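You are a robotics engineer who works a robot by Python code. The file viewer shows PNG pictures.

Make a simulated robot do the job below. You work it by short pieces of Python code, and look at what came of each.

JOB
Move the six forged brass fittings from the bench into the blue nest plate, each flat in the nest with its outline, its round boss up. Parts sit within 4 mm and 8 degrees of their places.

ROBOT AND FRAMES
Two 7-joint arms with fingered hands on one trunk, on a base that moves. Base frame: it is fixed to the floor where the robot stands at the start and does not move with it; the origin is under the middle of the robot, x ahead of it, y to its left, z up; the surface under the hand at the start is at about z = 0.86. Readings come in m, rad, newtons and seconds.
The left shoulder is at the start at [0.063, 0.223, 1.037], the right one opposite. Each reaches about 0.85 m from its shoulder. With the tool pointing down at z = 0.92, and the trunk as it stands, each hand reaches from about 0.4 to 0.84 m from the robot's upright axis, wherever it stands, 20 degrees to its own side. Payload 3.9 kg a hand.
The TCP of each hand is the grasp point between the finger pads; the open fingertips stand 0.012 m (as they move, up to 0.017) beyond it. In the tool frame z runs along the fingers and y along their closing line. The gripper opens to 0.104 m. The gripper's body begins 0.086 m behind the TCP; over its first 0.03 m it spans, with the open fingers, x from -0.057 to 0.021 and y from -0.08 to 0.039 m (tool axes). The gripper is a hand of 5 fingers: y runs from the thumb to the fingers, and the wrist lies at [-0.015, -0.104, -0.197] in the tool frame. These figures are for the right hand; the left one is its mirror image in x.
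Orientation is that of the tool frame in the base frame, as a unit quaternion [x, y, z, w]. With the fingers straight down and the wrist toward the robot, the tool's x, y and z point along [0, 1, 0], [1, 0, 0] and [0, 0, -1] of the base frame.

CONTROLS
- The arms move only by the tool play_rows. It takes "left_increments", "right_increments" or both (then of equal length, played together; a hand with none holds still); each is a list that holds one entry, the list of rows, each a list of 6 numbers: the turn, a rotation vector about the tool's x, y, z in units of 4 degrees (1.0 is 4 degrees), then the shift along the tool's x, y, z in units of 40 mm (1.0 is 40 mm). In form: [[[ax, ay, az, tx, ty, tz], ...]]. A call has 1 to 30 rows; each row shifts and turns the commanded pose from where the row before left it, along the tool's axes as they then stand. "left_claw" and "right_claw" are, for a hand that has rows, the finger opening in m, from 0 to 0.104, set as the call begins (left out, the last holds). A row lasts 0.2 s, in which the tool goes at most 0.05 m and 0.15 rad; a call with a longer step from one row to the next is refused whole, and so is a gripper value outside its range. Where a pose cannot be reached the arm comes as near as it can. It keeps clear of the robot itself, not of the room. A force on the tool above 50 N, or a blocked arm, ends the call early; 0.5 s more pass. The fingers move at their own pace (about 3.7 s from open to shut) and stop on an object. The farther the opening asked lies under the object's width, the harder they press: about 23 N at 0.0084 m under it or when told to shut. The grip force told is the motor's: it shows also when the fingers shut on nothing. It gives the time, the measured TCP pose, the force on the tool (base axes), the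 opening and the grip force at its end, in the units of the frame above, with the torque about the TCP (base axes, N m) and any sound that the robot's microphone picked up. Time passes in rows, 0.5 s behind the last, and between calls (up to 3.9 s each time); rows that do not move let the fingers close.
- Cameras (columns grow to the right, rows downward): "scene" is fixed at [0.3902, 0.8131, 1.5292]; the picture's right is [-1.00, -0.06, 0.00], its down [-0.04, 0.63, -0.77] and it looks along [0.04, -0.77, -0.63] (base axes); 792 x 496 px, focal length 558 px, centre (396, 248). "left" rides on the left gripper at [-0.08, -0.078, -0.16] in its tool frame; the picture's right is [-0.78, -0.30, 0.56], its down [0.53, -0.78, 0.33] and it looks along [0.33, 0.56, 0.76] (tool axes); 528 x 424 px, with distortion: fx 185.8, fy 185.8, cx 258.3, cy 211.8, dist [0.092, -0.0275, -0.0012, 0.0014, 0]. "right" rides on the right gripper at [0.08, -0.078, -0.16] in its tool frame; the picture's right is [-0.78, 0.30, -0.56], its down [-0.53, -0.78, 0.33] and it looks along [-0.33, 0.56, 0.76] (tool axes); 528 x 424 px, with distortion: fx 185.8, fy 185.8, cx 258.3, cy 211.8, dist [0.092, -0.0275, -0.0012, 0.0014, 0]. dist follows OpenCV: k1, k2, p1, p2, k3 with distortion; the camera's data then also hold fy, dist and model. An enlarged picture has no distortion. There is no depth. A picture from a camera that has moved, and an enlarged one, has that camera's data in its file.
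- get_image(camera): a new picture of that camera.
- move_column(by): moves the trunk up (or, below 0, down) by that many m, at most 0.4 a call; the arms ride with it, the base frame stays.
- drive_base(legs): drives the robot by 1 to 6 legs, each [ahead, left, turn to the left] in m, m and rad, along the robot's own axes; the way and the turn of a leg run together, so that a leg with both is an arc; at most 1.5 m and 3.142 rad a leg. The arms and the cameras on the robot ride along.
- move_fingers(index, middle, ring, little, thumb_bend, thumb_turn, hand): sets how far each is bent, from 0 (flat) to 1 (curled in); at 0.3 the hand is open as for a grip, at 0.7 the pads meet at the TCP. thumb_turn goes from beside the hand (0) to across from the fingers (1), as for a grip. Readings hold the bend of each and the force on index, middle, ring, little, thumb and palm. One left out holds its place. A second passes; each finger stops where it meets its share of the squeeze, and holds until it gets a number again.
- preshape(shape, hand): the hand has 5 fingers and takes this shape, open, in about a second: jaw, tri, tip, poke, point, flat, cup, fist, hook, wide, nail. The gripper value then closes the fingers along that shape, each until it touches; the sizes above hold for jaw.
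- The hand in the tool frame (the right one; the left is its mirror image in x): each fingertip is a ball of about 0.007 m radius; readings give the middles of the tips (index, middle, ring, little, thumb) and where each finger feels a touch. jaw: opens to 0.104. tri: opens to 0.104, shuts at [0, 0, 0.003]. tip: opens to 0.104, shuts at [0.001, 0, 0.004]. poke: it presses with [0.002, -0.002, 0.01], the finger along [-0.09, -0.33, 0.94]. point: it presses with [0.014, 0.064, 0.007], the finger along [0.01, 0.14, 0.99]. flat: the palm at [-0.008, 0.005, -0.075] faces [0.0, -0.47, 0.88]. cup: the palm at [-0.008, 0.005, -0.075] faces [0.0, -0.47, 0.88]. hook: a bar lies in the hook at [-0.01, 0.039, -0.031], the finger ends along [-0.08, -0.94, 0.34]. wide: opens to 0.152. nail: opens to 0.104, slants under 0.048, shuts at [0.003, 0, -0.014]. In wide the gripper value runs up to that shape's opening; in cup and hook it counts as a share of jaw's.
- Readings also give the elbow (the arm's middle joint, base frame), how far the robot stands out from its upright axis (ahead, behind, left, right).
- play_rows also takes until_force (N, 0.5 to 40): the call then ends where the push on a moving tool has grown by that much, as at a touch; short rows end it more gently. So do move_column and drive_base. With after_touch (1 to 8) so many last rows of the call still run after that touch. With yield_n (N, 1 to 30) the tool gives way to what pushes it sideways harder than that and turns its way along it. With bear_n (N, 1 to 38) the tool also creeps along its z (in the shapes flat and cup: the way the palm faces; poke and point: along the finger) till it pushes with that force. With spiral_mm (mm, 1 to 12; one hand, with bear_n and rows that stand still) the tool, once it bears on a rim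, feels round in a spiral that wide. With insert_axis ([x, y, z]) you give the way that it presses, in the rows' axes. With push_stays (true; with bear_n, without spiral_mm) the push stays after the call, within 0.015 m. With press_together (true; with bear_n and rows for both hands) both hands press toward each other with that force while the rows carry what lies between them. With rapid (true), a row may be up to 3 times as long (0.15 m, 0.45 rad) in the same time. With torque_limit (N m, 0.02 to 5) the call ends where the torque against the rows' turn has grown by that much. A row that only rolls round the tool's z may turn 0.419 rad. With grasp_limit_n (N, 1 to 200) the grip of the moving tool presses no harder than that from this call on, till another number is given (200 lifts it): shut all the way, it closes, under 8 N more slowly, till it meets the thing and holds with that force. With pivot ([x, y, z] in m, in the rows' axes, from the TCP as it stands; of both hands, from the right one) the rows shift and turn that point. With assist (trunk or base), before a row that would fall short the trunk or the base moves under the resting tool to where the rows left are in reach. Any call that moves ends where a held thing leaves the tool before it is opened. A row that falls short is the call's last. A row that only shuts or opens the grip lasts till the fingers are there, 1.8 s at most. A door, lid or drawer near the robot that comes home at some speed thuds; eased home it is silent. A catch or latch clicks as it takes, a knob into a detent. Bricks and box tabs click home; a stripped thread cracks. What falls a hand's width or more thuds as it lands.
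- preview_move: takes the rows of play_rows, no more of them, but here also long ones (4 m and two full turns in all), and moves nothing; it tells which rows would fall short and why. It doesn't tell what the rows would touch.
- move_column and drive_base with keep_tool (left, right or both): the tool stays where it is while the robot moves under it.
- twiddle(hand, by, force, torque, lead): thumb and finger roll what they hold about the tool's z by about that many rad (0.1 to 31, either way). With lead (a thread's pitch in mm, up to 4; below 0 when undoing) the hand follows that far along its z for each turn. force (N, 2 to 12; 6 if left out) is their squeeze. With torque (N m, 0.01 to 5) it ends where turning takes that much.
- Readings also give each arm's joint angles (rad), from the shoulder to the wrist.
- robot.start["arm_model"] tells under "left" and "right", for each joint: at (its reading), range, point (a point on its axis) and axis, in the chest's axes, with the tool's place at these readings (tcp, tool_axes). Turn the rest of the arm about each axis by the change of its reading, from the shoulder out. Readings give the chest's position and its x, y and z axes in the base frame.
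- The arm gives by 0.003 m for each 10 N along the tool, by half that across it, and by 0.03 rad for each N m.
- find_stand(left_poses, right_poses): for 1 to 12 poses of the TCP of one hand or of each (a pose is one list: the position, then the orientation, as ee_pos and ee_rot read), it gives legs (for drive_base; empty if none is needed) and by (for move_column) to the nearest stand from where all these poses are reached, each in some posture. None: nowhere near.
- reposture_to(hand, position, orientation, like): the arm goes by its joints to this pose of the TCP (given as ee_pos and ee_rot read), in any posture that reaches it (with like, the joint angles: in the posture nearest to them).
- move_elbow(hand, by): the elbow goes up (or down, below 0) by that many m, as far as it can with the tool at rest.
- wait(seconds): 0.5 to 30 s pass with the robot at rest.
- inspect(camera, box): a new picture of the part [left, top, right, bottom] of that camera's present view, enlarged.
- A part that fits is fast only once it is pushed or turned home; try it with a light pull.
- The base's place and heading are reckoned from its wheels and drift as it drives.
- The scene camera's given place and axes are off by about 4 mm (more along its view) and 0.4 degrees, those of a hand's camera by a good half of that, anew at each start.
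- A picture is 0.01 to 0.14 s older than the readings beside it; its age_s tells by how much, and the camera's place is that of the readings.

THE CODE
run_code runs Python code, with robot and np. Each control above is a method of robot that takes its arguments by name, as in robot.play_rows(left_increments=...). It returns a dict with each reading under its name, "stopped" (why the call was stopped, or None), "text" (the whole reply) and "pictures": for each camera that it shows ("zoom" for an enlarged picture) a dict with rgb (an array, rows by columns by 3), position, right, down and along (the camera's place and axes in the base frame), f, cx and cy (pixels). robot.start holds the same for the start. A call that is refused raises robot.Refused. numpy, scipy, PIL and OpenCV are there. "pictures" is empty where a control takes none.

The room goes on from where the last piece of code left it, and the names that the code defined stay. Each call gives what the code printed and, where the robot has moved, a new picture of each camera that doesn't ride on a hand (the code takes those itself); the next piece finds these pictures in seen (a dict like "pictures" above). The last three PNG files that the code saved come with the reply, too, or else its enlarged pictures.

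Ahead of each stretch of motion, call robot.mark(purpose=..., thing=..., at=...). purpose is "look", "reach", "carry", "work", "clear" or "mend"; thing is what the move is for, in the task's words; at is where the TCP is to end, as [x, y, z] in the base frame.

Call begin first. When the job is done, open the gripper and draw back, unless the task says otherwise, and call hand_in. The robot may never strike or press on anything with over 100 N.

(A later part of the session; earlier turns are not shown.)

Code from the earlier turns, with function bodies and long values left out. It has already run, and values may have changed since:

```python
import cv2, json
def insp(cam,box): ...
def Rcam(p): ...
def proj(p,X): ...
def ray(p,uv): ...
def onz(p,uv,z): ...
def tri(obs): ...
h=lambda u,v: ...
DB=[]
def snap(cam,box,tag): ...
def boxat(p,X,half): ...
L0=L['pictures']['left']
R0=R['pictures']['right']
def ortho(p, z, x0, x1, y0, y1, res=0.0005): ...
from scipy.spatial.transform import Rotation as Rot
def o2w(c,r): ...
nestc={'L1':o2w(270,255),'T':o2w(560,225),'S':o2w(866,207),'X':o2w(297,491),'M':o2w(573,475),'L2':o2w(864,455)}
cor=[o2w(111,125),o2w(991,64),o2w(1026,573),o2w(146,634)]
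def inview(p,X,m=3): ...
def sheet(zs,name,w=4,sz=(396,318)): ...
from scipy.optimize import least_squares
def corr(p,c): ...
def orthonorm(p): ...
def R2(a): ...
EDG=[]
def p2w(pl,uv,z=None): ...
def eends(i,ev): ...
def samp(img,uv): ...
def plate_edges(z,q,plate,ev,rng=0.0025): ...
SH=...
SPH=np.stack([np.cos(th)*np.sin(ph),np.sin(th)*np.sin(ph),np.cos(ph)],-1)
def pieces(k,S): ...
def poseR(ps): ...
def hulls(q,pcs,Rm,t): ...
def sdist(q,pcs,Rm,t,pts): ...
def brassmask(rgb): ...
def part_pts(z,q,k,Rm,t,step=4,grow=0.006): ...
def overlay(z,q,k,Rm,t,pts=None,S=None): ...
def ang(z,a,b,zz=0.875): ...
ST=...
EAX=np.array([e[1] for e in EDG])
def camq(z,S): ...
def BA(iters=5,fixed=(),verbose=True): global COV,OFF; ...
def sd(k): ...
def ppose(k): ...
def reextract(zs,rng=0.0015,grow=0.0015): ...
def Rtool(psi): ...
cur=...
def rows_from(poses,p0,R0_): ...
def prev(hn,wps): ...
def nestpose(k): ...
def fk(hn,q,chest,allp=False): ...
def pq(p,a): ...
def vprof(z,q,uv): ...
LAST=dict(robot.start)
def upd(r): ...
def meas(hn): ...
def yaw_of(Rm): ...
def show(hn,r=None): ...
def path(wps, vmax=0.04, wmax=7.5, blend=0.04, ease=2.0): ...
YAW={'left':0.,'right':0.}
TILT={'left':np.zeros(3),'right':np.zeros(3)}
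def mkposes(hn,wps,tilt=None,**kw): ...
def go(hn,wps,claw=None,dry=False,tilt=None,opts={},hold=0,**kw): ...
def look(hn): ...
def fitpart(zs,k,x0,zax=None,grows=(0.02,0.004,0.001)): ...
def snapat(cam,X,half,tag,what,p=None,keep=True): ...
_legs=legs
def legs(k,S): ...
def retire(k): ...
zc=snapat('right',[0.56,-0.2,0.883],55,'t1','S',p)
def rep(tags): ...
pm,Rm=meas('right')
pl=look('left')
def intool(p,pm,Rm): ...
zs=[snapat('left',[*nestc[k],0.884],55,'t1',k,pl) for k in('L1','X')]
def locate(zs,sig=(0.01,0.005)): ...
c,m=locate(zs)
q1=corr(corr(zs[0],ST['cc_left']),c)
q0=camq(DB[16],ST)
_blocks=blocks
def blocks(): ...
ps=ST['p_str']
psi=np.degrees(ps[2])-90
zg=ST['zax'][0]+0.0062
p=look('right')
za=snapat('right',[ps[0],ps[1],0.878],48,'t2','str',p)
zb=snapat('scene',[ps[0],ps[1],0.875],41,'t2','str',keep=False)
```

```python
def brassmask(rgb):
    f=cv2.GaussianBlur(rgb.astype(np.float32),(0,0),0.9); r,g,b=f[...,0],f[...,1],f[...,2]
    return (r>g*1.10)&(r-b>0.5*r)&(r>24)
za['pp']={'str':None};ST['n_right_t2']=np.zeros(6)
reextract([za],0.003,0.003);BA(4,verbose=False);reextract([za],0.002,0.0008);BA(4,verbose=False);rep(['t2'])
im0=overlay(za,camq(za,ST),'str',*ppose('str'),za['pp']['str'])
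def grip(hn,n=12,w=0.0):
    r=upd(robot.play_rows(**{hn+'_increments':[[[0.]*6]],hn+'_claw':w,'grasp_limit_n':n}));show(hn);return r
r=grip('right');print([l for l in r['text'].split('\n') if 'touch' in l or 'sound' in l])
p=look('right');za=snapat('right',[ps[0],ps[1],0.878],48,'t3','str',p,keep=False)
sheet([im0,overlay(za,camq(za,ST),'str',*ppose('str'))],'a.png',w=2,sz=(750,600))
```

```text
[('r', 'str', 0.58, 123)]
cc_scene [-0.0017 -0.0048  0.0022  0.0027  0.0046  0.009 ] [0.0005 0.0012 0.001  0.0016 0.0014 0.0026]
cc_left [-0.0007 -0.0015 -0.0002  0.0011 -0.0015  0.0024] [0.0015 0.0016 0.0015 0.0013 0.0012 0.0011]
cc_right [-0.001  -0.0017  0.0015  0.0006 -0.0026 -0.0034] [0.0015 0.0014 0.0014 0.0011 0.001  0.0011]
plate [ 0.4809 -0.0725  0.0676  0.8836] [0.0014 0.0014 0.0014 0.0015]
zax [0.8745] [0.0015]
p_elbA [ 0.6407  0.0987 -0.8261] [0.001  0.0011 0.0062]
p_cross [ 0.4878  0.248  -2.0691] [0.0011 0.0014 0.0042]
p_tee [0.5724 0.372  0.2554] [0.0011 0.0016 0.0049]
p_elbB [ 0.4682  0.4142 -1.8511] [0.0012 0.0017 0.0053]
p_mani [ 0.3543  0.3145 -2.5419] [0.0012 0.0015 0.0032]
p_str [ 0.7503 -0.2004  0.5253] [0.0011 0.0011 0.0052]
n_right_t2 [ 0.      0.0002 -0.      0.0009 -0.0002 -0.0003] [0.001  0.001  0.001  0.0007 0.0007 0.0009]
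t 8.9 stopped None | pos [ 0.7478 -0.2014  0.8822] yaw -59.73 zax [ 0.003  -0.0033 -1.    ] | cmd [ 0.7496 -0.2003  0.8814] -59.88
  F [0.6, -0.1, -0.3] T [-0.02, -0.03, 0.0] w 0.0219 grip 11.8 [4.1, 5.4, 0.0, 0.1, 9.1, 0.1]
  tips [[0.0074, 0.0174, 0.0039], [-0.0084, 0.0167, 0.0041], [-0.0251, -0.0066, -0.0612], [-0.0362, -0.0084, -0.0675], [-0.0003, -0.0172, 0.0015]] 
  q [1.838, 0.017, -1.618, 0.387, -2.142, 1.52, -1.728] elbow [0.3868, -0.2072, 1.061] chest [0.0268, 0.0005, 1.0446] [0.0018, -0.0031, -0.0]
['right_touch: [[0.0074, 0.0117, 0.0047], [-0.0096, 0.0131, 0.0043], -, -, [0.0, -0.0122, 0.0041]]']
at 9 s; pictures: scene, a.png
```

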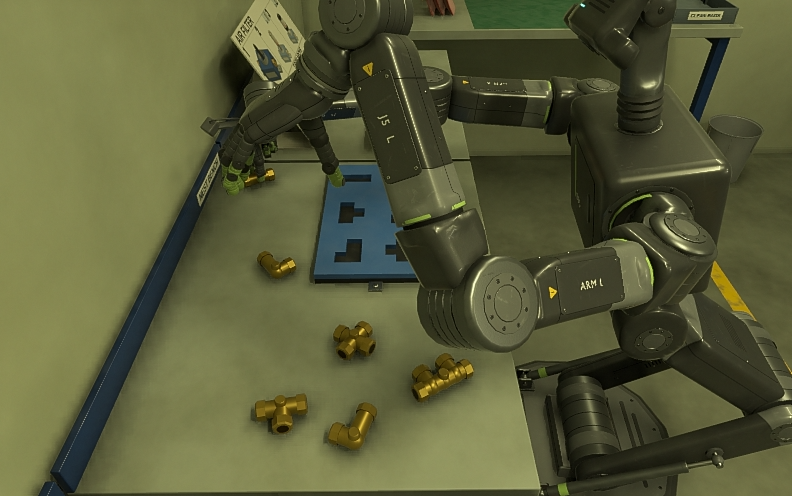

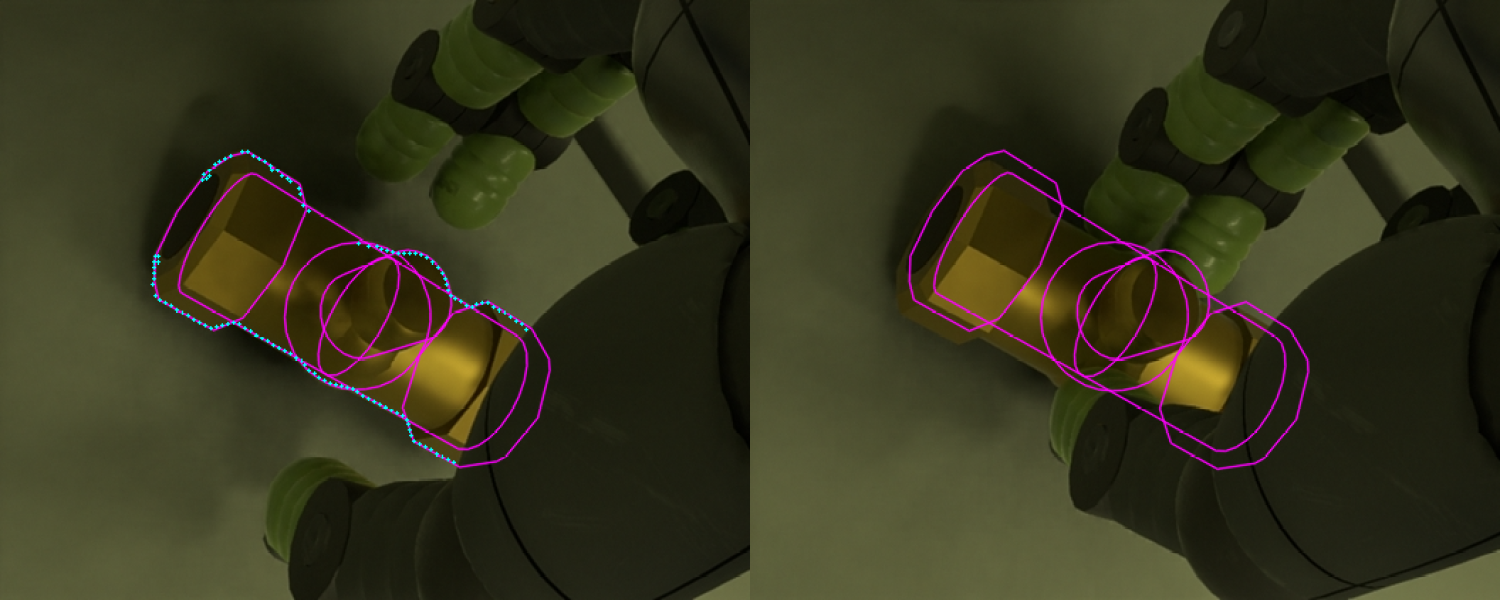

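```python
n,a=nestpose('str');psn=np.degrees(a)-90
robot.mark(purpose='carry',thing='straight brass fitting to its nest',at=[float(n[0]),float(n[1]),0.894])
c=cur['right'][0]
r=go('right',[[c[0],c[1],0.945,psi],[n[0],n[1],0.945,psn],[n[0],n[1],0.912,psn]],vmax=0.025,blend=0.035)
def fit6(views,k,x0,sig=(0.004,0.004,0.003,0.1,0.15,0.1),grows=(0.004,0.0015,0.0007)):
    # views: list of (z,q); x=(x,y,z,yaw,roll,pitch)
    x0=np.array(x0,float);x=x0.copy();pcs=pieces(k,SH);sc=np.array([.001]*3+[.03]*3)
    for gr in grows:
        P=[part_pts(z,q,k,poseR(x),x[:3],grow=gr,step=3) for z,q in views]
        def f(d):
            y=x+d*sc
            return np.concatenate([sdist(q,pcs,poseR(y),y[:3],pts) for (z,q),pts in zip(views,P) if len(pts)]+[3*(y-x0)/np.array(sig)])
        s=least_squares(f,np.zeros(6),loss='soft_l1',f_scale=0.7,jac=lambda d:np.array([(f(d+e*1e-2)-f(d-e*1e-2))/2e-2 for e in np.eye(6)]).T);x=x+s.x*sc
    sdv=3*np.sqrt(np.diag(np.linalg.inv(s.jac.T@s.jac)))*sc
    print('fit',k,x[:3],'yaw/roll/pitch',np.degrees(x[3:]).round(2),'sd',(sdv[:3]*1000).round(2),np.degrees(sdv[3:]).round(2),'med',np.median(np.abs(s.fun)).round(2),[len(p) for p in P])
    return x,P
def platetiles(hn,tag,p,half=60):
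    zs=[]
    for k,v in list(nestc.items())+[('c%d'%i,c) for i,c in enumerate(cor)]:
        X=[v[0],v[1],0.884]
        if inview(p,X,10): zs.append(snapat(hn,X,half,tag,k,p))
    ST.setdefault('n_%s_%s'%(hn,tag),np.zeros(6))
    return zs
def hoverlook(hn,k,tag,x0,half=55):
    p=look(hn);zs=platetiles(hn,tag,p);za=snapat(hn,x0[:3],half,tag,k,p);zb=snapat('scene',x0[:3],41,tag,k);zs+=[za,zb]
    reextract(zs,0.004);BA(3,verbose=False,fixed=('sh',));reextract(zs,0.0015);BA(3,verbose=False,fixed=('sh',))
    print([(name[0][0],float(np.median(np.abs(f(ST))).round(2)),len(f(ST))) for f,ks,rob,w,name in blocks() if rob and name[1]==tag],'plate',ST['plate'],'n',ST['n_%s_%s'%(hn,tag)])
    views=[(za,camq(za,ST)),(zb,camq(zb,ST))];x,P=fit6(views,k,x0)
    ims=[drawnests(overlay(z,q,k,poseR(x),x[:3],pts),q) for (z,q),pts in zip(views,P)]
    sheet(ims+[p['rgb']],'a.png',w=2,sz=(792,600))
    n,a=nestpose(k);print('nest',n,np.degrees(a).round(2),'error mm',((x[:3]-n)*1000).round(2),'deg',np.degrees(x[3]-a).round(2))
    return x,views
def drawnests(im,q):
    for i in range(4,len(EDG)):
        X=p2w(ST['plate'],np.array(eends(i,ST['ev'])))
        if (((X-q['position'])@q['along'])<0.03).any(): continue
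        uv=np.round((proj(q,X)-0.5)*8).astype(int)
        cv2.line(im,tuple(int(v) for v in uv[0]),tuple(int(v) for v in uv[1]),(255,255,255),1,cv2.LINE_AA,3)
    return im
pm,Rm=meas('right')
x,views=hoverlook('right','str','t4',[*(pm-[0,0,0.0075]),a,0,0])
```

```text
time_s: 10.2
left_ee_pos: [0.5514, 0.2489, 1.1592]
left_ee_rot: [0.707, 0.707, -0.001, 0.0]
left_contact_force: [0.3, 0.2, 0.6]
left_torque: [-0.01, 0.01, 0.0]
left_gripper_width: 0.1034
left_finger_force: 0.1
left_shape: jaw
left_bend: [0.3, 0.3, 0.3, 0.3, 0.3, 0.97]
left_finger forces: [0.0, 0.0, 0.1, 0.1, 0.0, 0.0]
left_fingertips: [[-0.0061, 0.0577, 0.0028], [0.0117, 0.059, 0.0033], [0.028, 0.06, 0.0001], [0.0429, 0.0567, -0.0189], [0.0004, -0.0587, 0.0025]]
left_joint angles: [1.997, 0.618, -0.794, 1.442, 1.133, -2.019, 0.592]
left_elbow: [0.3282, 0.4005, 1.1133]
right_ee_pos: [0.732, -0.201, 0.9413]
right_ee_rot: [0.97, 0.242, 0.003, 0.001]
right_contact_force: [0.4, 0.7, 0.2]
right_torque: [-0.01, 0.01, -0.02]
right_gripper_width: 0.0057
right_finger_force: 0.0
right_shape: tri
right_bend: [0.67, 0.69, 0.95, 0.97, 0.68, 1.0]
right_finger forces: [0.0, 0.0, 0.0, 0.0, 0.0, 0.0]
right_fingertips: [[0.0082, 0.0122, 0.0041], [-0.0078, 0.0081, 0.0035], [-0.0251, -0.0087, -0.0559], [-0.0359, -0.0073, -0.0624], [-0.001, -0.0111, 0.0029]]
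right_joint angles: [1.934, 0.068, -1.606, 0.504, -2.117, 1.651, -1.691]
right_elbow: [0.3847, -0.226, 1.0931]
right joints allow a turn about the tool's z of: [0.0, -1.396]
trunk travel left (down, up): [-0.163, 0.228]
robot x, y, heading: [0.0018, -0.0031, -0.0]
stands out: [0.77, 0.427, 0.482, 0.29]
chest position: [0.0265, -0.0001, 1.0447]
chest axes: [[0.9822, -0.0001, -0.1878], [0.0, 1.0, -0.0003], [0.1878, 0.0003, 0.9822]]
stopped in row 4 (right hand): the held thing left the tool; the commanded pose is now the measured one
t 10.2 stopped stopped in row 4 (right hand): the held thing left the tool; the commanded pose is now the measured one | pos [ 0.732  -0.201   0.9413] yaw -61.98 zax [ 0.0063 -0.0005 -1.    ] | cmd [ 0.5388 -0.1938  0.912 ] -86.12
  F [0.4, 0.7, 0.2] T [-0.01, 0.01, -0.02] w 0.0057 grip 0.0 [0.0, 0.0, 0.0, 0.0, 0.0, 0.0]
  tips [[0.0082, 0.0122, 0.0041], [-0.0078, 0.0081, 0.0035], [-0.0251, -0.0087, -0.0559], [-0.0359, -0.0073, -0.0624], [-0.001, -0.0111, 0.0029]] 
  q [1.934, 0.068, -1.606, 0.504, -2.117, 1.651, -1.691] elbow [0.3847, -0.226, 1.0931] chest [0.0265, -0.0001, 1.0447] [0.0018, -0.0031, -0.0]
[('r', 0.07, 96), ('r', 0.08, 17)] plate [ 0.4809 -0.073   0.0676  0.8833] n [-0.0004  0.0002 -0.0001  0.0006  0.0008 -0.0007]
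fit str [ 0.7281 -0.2023  0.9341] yaw/roll/pitch [6.47 0.15 0.32] sd [2.36 2.39 3.44] [5.05 8.58 5.82] med 0.89 [17, 0]
nest [ 0.5388 -0.1944  0.8833] 3.87 error mm [189.31  -7.95  50.82] deg 2.6
at 10 s; pictures: scene, a.png
```

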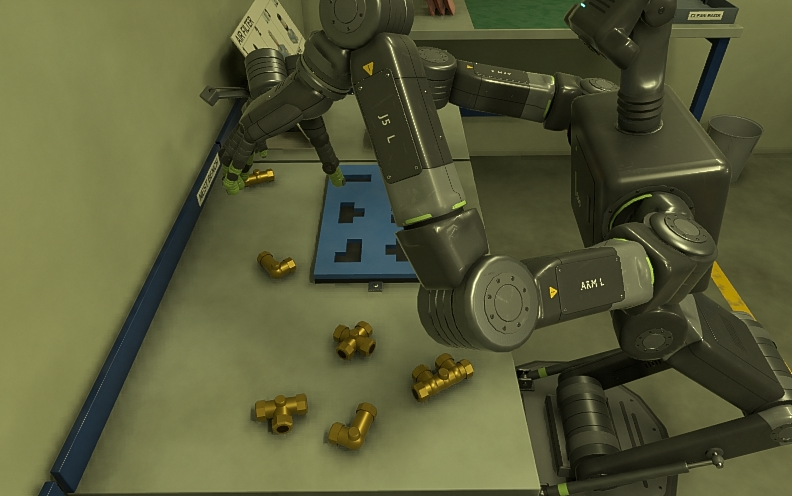

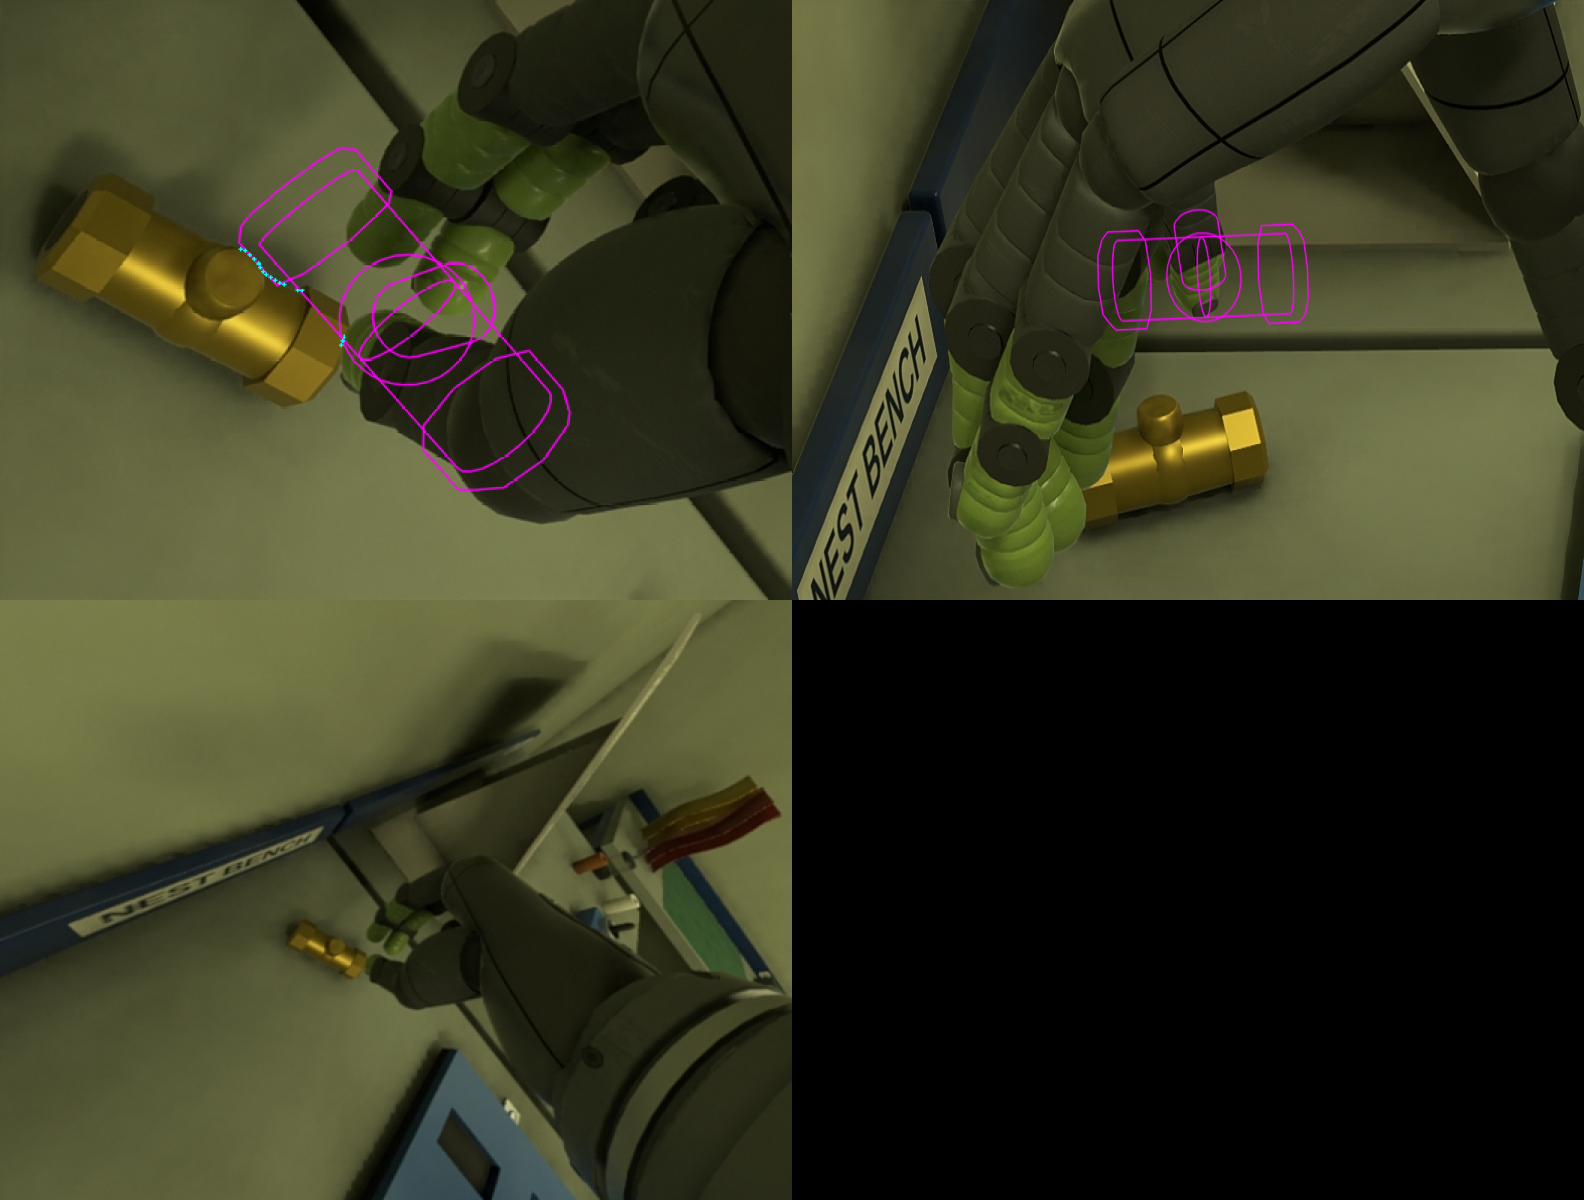

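```python
def sync(hn):
    p,Rm=meas(hn);y=yaw_of(Rm);y+=360*round((YAW[hn]-y)/360);cur[hn]=(p,Rm);YAW[hn]=y;TILT[hn]=Rot.from_matrix(Rtool(np.radians(y)).T@Rm).as_rotvec()
def go(hn,wps,claw=None,dry=False,tilt=None,opts={},hold=0,pre=0,**kw):
    poses,t1=mkposes(hn,wps,tilt,**kw);rows=[[0.]*6]*pre+rows_from(poses,*cur[hn])+[[0.]*6]*hold
    if dry: return len(rows),robot.preview_move(**{hn+'_increments':[rows if len(rows)<=30 else rows_from(poses[1::2]+poses[-1:],*cur[hn])]})['text']
    for i in range(0,len(rows),30):
        a={hn+'_increments':[rows[i:i+30]],**opts}
        if claw is not None and i==0: a[hn+'_claw']=claw
        r=upd(robot.play_rows(**a))
        if r['stopped']: break
    if r['stopped']: YAW[hn]=(YAW[hn]+wps[-1][3])/2;sync(hn)
    else: cur[hn]=poses[-1];YAW[hn]=wps[-1][3];TILT[hn]=t1
    show(hn);extra(r);return r
def extra(r):
    print('  ',[l for l in r['text'].split('\n') if 'touch' in l or not l.startswith(('left_','right_','time_s','trunk tr','robot x','stands','chest'))])
sync('right')
za=views[0][0];zb=views[1][0]
x,_,_=fitpart([za,zb],'str',ST['p_str'],grows=(0.008,0.003,0.001));print(x,ST['p_str'])
retire('str');ST['p_str']=x;za['pp']={'str':None};zb['pp']={'str':None}
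reextract([za,zb],0.002,0.003);BA(4,verbose=False);reextract([za,zb],0.002,0.0008);BA(4,verbose=False);rep(['t4'])
x6,_=fit6([(za,camq(za,ST)),(zb,camq(zb,ST))],'str',[*ppose('str')[1],ST['p_str'][2],0,0])
def drawtips(im,q,hn):
    pm,Rm=meas(hn)
    for t in np.array(LAST[hn+'_fingertips'])[[0,1,4]]:
        uv=proj(q,pm+Rm@t+0.007*SPH);cv2.polylines(im,[np.round(cv2.convexHull(uv.astype(np.float32))*8).astype(np.int32)],True,(0,255,255),1,cv2.LINE_AA,3)
    return im
def bright(im,g=0.7): return (255*(im/255.)**g).astype(np.uint8)
sheet([drawtips(bright(z['rgb']),camq(z,ST),'right') for z in (za,zb)],'a.png',w=2,sz=(900,680))
```

```text
[ 0.7504 -0.199   0.4624] [ 0.7504 -0.2009  0.5256]
[('r', 'plate', 0.07, 96), ('r', 'plate', 0.07, 17), ('r', 'str', 0.27, 108), ('s', 'str', 0.37, 97)]
cc_scene [-0.0016 -0.0048  0.0023  0.0028  0.0049  0.0086] [0.0005 0.0012 0.001  0.0017 0.0015 0.0026]
cc_left [-0.0006 -0.0014 -0.0001  0.0012 -0.0015  0.0023] [0.0015 0.0016 0.0015 0.0013 0.0012 0.0012]
cc_right [-0.0013 -0.0016  0.0013  0.001  -0.0025 -0.0034] [0.0014 0.0013 0.0013 0.0011 0.001  0.0012]
plate [ 0.4808 -0.0729  0.0676  0.8831] [0.0014 0.0014 0.0015 0.0015]
zax [0.8741] [0.0015]
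p_elbA [ 0.6408  0.0984 -0.8263] [0.001  0.0011 0.0062]
p_cross [ 0.4878  0.2479 -2.0692] [0.0011 0.0013 0.0042]
p_tee [0.5724 0.372  0.2553] [0.0012 0.0016 0.0049]
p_elbB [ 0.4681  0.4142 -1.851 ] [0.0012 0.0017 0.0053]
p_mani [ 0.3541  0.3144 -2.542 ] [0.0012 0.0015 0.0033]
p_str [ 0.7505 -0.199   0.4626] [0.001  0.001  0.0083]
n_right_t4 [-0.0003  0.0001 -0.0001  0.0005  0.0008 -0.0008] [0.0009 0.0009 0.0009 0.0006 0.0007 0.0007]
fit str [ 0.7505 -0.1991  0.874 ] yaw/roll/pitch [26.77 -0.62 -0.46] sd [0.15 0.19 0.22] [0.47 1.52 0.66] med 0.25 [142, 125]
at 10 s; pictures: a.png
```

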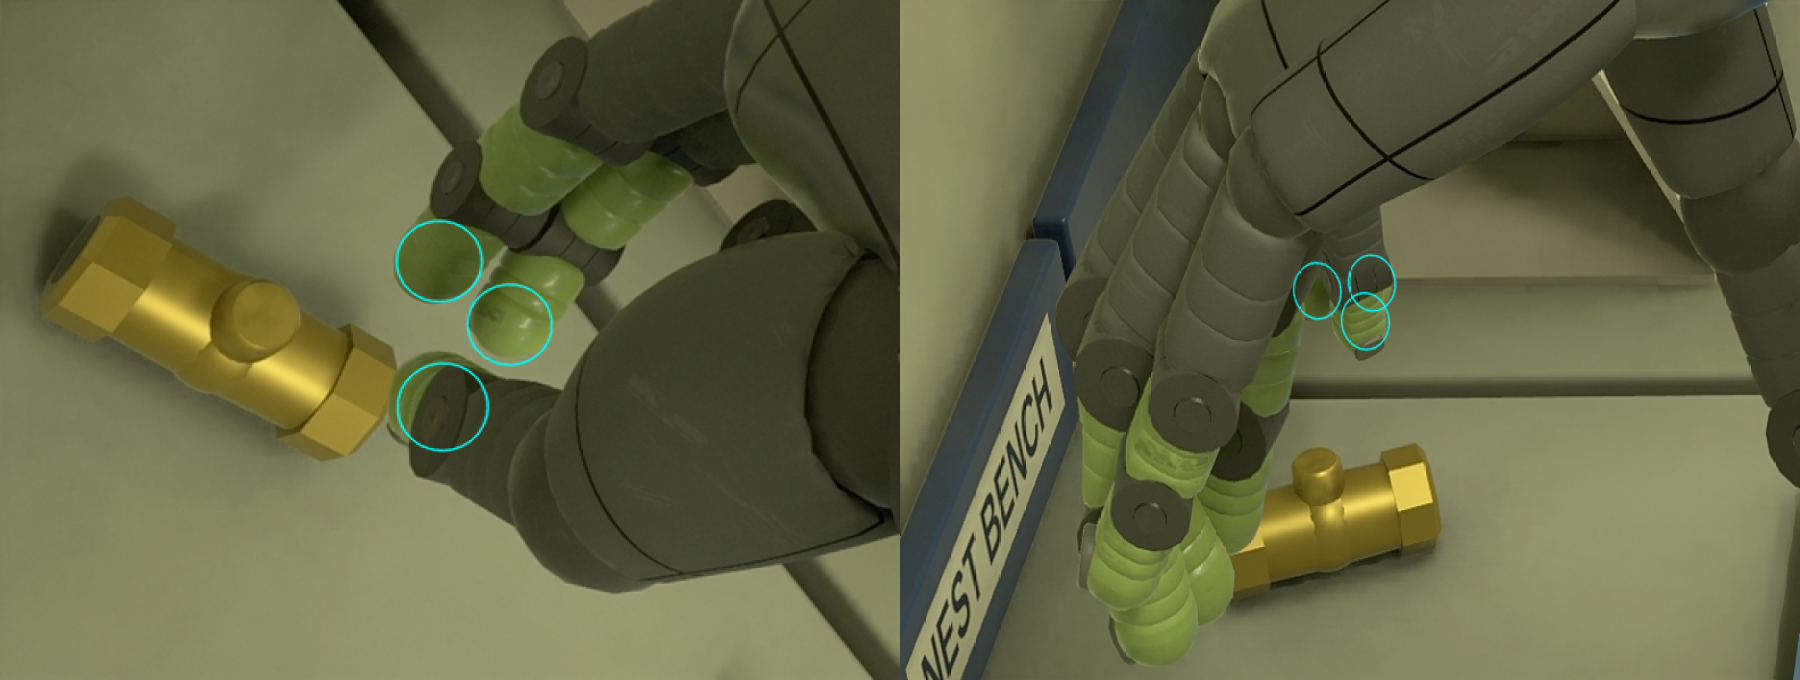

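```python
ps=ST['p_str'];psi=np.degrees(ps[2])-90;zg=ST['zax'][0]+0.0012
robot.mark(purpose='mend',thing='straight brass fitting',at=[float(ps[0]),float(ps[1]),float(zg)])
r=go('right',[[ps[0]+0.001,ps[1]+0.0005,0.92,psi],[ps[0]+0.001,ps[1]+0.0005,zg,psi]],vmax=0.008,blend=0.012,claw=0.046,tilt=[0,0,0])
p=look('right');za=snapat('right',[ps[0],ps[1],0.878],48,'t5','str',p);ST['n_right_t5']=np.zeros(6)
print(fitpart([za],'str',ps,grows=(0.004,0.001)))
sheet([drawtips(bright(overlay(za,camq(za,ST),'str',*ppose('str'))),camq(za,ST),'right')],'a.png',w=1,sz=(750,600))
```

```text
t 11.6 stopped None | pos [ 0.7432 -0.1995  0.9285] yaw -62.93 zax [ 0.0058  0.0014 -1.    ] | cmd [ 0.7515 -0.1985  0.8753] -63.50
  F [0.3, 0.8, -0.5] T [-0.05, 0.02, -0.01] w 0.0452 grip 0.1 [0.0, 0.1, 0.1, 0.0, 0.0, 0.0]
  tips [[0.0088, 0.0297, 0.004], [-0.0079, 0.0304, 0.0035], [-0.0254, -0.0075, -0.0553], [-0.0353, -0.0073, -0.0612], [0.0005, -0.0303, 0.003]] 
  q [1.899, -0.087, -1.541, 0.18, -2.194, 1.559, -1.812] elbow [0.3829, -0.175, 1.0843] chest [0.0276, 0.0016, 1.0438] [0.0018, -0.0031, -0.0]
   ['right hand out of reach, approached as far as the arm can: row 4 (row 4: the arm is stretched; short by 0.006 m and 0.0 rad)', "right joints allow a turn about the tool's z of: [0.0, 0.0]"]
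(array([ 0.7496, -0.2001,  0.4656]), np.float64(0.24289831351852342), [124])
at 12 s; pictures: scene, a.png
```

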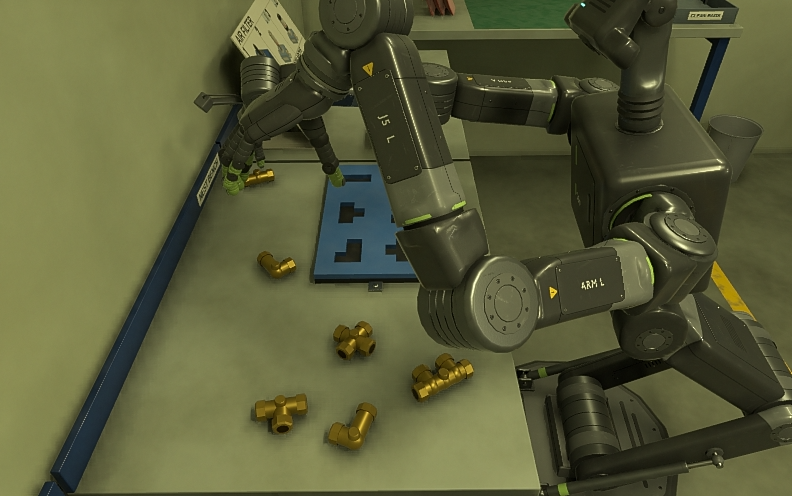

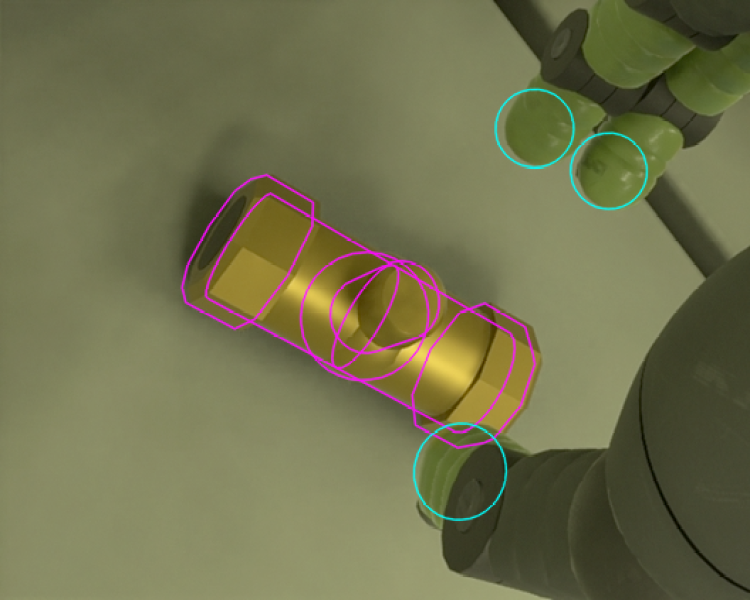

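```python
_go=go
def go(hn,wps,**kw):
    if kw.get('dry'): return _go(hn,wps,**kw)
    k2={k:v for k,v in kw.items()};k2['dry']=True
    n,t=_go(hn,wps,**k2)
    if 'every row is in reach' not in t: raise RuntimeError(t)
    y0=YAW[hn];r=_go(hn,wps,**kw)
    if 'out of reach' in r['text']: YAW[hn]=(y0+YAW[hn])/2;sync(hn);raise RuntimeError('fell short')
    return r
sync('right')
t=robot.preview_move(right_increments=[[[0.]*6]]);pm,Rm=meas('right')
tp=np.array(t['right fingertips at the last pose, as now bent (base frame)']);d=(tp-(pm+np.array(LAST['right_fingertips'])@Rm.T)).mean(0);print(t['text'],d)
if np.linalg.norm(d)>0.001: cur['right']=(pm+d,Rm)
psi=-62.
r=go('right',[[ps[0],ps[1],0.91,psi],[ps[0],ps[1],zg+0.0003,psi]],vmax=0.012,blend=0.012,tilt=[0,np.radians(3.5),0],dry=True);print(r)
if 'every row' in r[1]:
    r=go('right',[[ps[0],ps[1],0.91,psi],[ps[0],ps[1],zg+0.0003,psi]],vmax=0.012,blend=0.012,tilt=[0,np.radians(3.5),0])
    p=look('right');za=snapat('right',[ps[0],ps[1],0.878],48,'t6','str',p);ST['n_right_t6']=np.zeros(6)
    print(fitpart([za],'str',ps,grows=(0.004,0.001)))
    sheet([drawtips(bright(overlay(za,camq(za,ST),'str',*ppose('str'))),camq(za,ST),'right')],'a.png',w=1,sz=(750,600))
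```

```text
every row is in reach
right fingertips at the last pose, as now bent (base frame): [[0.764, -0.222, 0.924], [0.75, -0.231, 0.924], [0.717, -0.205, 0.983], [0.707, -0.209, 0.99], [0.729, -0.172, 0.925]] [-0.0005 -0.0002 -0.0004]
(7, 'every row is in reach\nright fingertips at the last pose, as now bent (base frame): [[0.772, -0.221, 0.871], [0.758, -0.23, 0.87], [0.722, -0.206, 0.928], [0.711, -0.211, 0.935], [0.736, -0.172, 0.872]]')
t 13.7 stopped None | pos [ 0.7495 -0.1989  0.8747] yaw -61.88 zax [ 0.0485  0.0204 -0.9986] | cmd [ 0.7505 -0.199   0.8756] -62.00
  F [-0.4, -0.4, -0.2] T [0.03, 0.05, -0.01] w 0.0452 grip 0.0 [0.1, 0.0, 0.0, 0.0, 0.0, 0.0]
  tips [[0.0088, 0.0297, 0.004], [-0.0079, 0.0304, 0.0035], [-0.0254, -0.0075, -0.0553], [-0.0353, -0.0073, -0.0612], [0.0005, -0.0303, 0.003]] 
  q [1.833, 0.072, -1.644, 0.501, -2.122, 1.517, -1.607] elbow [0.3918, -0.2244, 1.059] chest [0.0278, 0.0015, 1.0433] [0.0018, -0.0031, -0.0]
   ["right joints allow a turn about the tool's z of: [0.0, -1.396]"]
(array([ 0.7498, -0.1987,  0.4654]), np.float64(0.7834415724122721), [115])
at 14 s; pictures: scene, a.png
```

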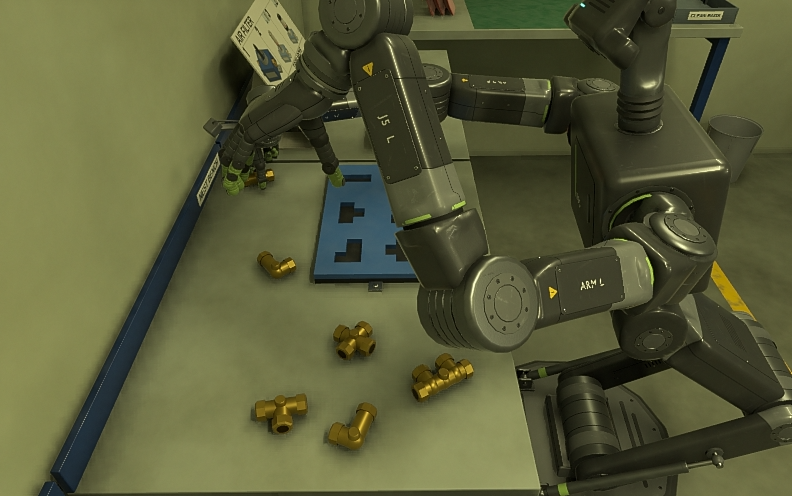

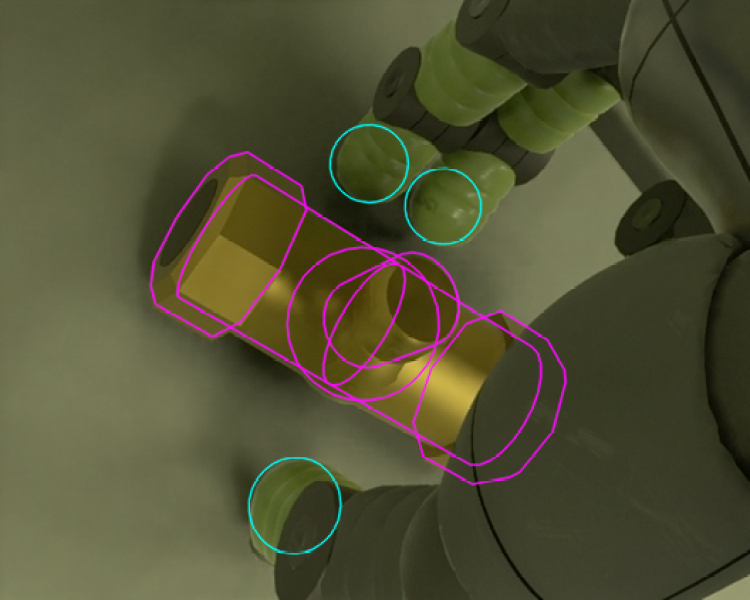

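```python
za['pp']={'str':None};z5=[z for z in DB if z['tag']=='t5'][0];z5['pp']={'str':None}
reextract([za,z5],0.003,0.003);BA(3,verbose=False);reextract([za,z5],0.002,0.0008);BA(3,verbose=False);rep(['t5','t6'])
r=grip('right',15);extra(r)
def inhand(hn,k,x0,tag,half=52,scene=True):
    p=look(hn);za=snapat(hn,x0[:3],half,tag,k,p,keep=False);zb=snapat('scene',x0[:3],41,tag,k,keep=False)
    views=[(za,camq(za,ST)),(zb,camq(zb,ST))];x,P=fit6(views if scene else views[:1],k,x0)
    if not scene: P=P+[None]
    pm,Rm=meas(hn);print('part in tool',(x[:3]-pm)@Rm)
    sheet([drawtips(bright(overlay(z,q,k,poseR(x),x[:3],pts)),q,hn) for (z,q),pts in zip(views,P)],'a.png',w=2,sz=(792,600))
    return x
x=inhand('right','str',[*ppose('str')[1],ST['p_str'][2],0,0],'t6')
```

```text
[('r', 'str', 0.23, 123), ('r', 'str', 0.52, 107)]
cc_scene [-0.0016 -0.0047  0.0024  0.0028  0.005   0.0089] [0.0005 0.0012 0.001  0.0016 0.0014 0.0024]
cc_left [-0.0005 -0.0014 -0.0001  0.0013 -0.0014  0.0024] [0.0015 0.0016 0.0015 0.0013 0.0012 0.0011]
cc_right [-0.0015 -0.0016  0.0014  0.0008 -0.0025 -0.0035] [0.0014 0.0013 0.0013 0.0011 0.001  0.0011]
plate [ 0.4806 -0.0729  0.0674  0.8831] [0.0013 0.0014 0.0014 0.0014]
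zax [0.874] [0.0014]
p_elbA [ 0.6406  0.0984 -0.8267] [0.0009 0.0011 0.0062]
p_cross [ 0.4876  0.2479 -2.0693] [0.001  0.0013 0.0041]
p_tee [0.5723 0.372  0.255 ] [0.0011 0.0015 0.0049]
p_elbB [ 0.468   0.4142 -1.8509] [0.0011 0.0016 0.0053]
p_mani [ 0.354   0.3145 -2.5423] [0.0011 0.0015 0.0032]
p_str [ 0.7502 -0.199   0.4646] [0.0009 0.0009 0.0045]
n_right_t5 [-0.     -0.0002  0.     -0.0009  0.     -0.0002] [0.001  0.001  0.001  0.0005 0.0005 0.0008]
n_right_t6 [ 0.0001  0.0001  0.      0.0003 -0.0005 -0.0002] [0.001  0.001  0.001  0.0005 0.0005 0.0008]
t 16.4 stopped None | pos [ 0.7504 -0.1996  0.874 ] yaw -61.88 zax [ 0.0485  0.0204 -0.9986] | cmd [ 0.7505 -0.199   0.8756] -62.00
  F [-0.7, 0.7, 0.5] T [-0.01, 0.0, -0.01] w 0.0191 grip 14.9 [6.7, 7.9, 0.1, 0.0, 14.6, 0.0]
  tips [[0.0086, 0.017, 0.0038], [-0.0087, 0.0159, 0.004], [-0.0258, -0.0045, -0.0646], [-0.0376, -0.0066, -0.0704], [0.001, -0.0177, 0.0022]] 
  q [1.833, 0.065, -1.644, 0.483, -2.122, 1.511, -1.616] elbow [0.3897, -0.2253, 1.0593] chest [0.0278, 0.0015, 1.0433] [0.0018, -0.0031, -0.0]
   ['right_touch: [[0.0095, 0.0125, 0.0039], [-0.0081, 0.0109, 0.0043], -, -, [0.0014, -0.0127, 0.0018]]', "right joints allow a turn about the tool's z of: [0.0, -1.396]"]
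fit str [ 0.7502 -0.1986  0.8731] yaw/roll/pitch [22.94  0.91  5.34] sd [0.28 0.4  0.52] [0.83 1.33 1.22] med 0.61 [92, 57]
part in tool [ 0.0002 -0.0009  0.0009]
at 16 s; pictures: scene, a.png
```

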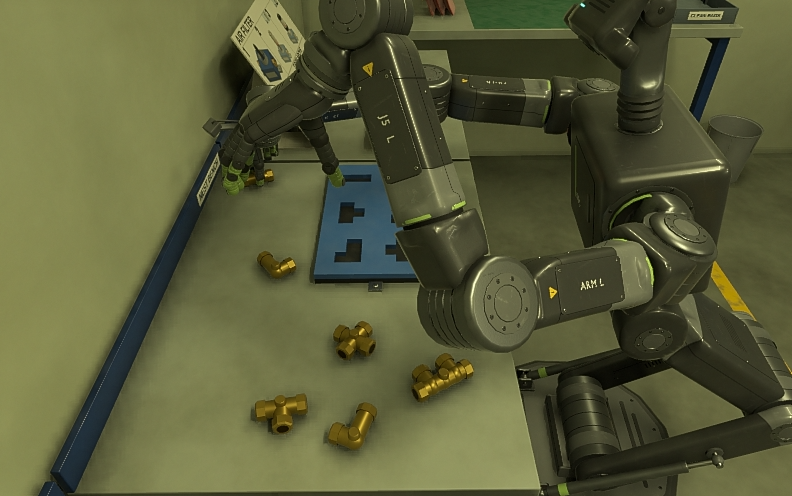

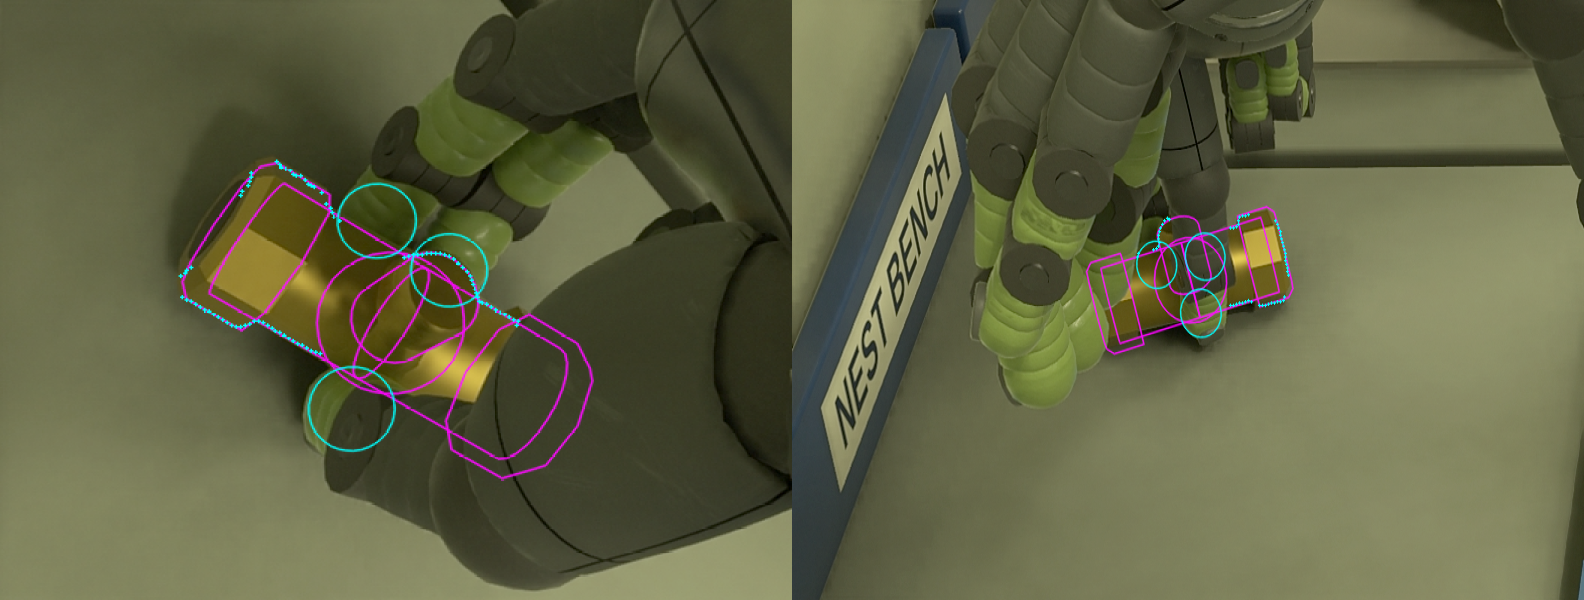

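```python
EXTRA=[(lambda S:(S['zax']-0.8728)/0.0008,['zax'],False,1,'zp')]
BA(3,verbose=False)
n,a=nestpose('str');psn=np.degrees(a)-90+1.0
robot.mark(purpose='carry',thing='straight brass fitting to its nest',at=[float(n[0]),float(n[1]),0.893])
c=cur['right'][0]
r=go('right',[[c[0]-0.002,c[1],0.932,psi],[n[0],n[1],0.932,psn],[n[0],n[1],0.905,psn]],vmax=0.022,blend=0.03,ease=3)
pm,Rm=meas('right')
if not r['stopped']: x,views=hoverlook('right','str','t7',[*(pm-[0,0,0.001]),a,0,0])
```

```text
t 20.2 stopped None | pos [ 0.5366 -0.1929  0.9048] yaw -84.97 zax [ 0.0541 -0.0016 -0.9985] | cmd [ 0.5385 -0.1943  0.905 ] -85.14
  F [1.1, -1.1, -2.7] T [0.02, 0.0, -0.02] w 0.0191 grip 15.4 [6.7, 7.8, 0.0, 0.1, 14.2, 0.0]
  tips [[0.0086, 0.017, 0.0038], [-0.0087, 0.0159, 0.004], [-0.0258, -0.0045, -0.0646], [-0.0376, -0.0066, -0.0704], [0.001, -0.0177, 0.0022]] 
  q [2.246, 0.415, -2.042, 1.641, -1.534, 1.824, -0.581] elbow [0.3392, -0.338, 1.1745] chest [0.026, 0.001, 1.0428] [0.0018, -0.0031, -0.0]
   ['right_touch: [[0.0091, 0.0117, 0.0042], [-0.0084, 0.0115, 0.0038], -, -, [0.0009, -0.0127, 0.0027]]', "right joints allow a turn about the tool's z of: [4.014, -2.094]"]
[('r', 0.18, 35), ('r', 0.18, 35), ('r', 0.14, 42), ('r', 0.16, 12), ('r', 0.11, 34), ('r', 0.23, 33), ('s', 0.1, 116)] plate [ 0.4804 -0.0727  0.0675  0.8821] n [-0.0001 -0.      0.0003  0.0002 -0.0002 -0.0007]
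fit str [ 0.5372 -0.1909  0.9046] yaw/roll/pitch [-1.64  7.69  2.54] sd [0.53 0.96 0.67] [3.   3.35 1.89] med 0.44 [48, 45]
nest [ 0.5384 -0.1943  0.8821] 3.87 error mm [-1.17  3.35 22.48] deg -5.51
at 20 s; pictures: scene, a.png
```

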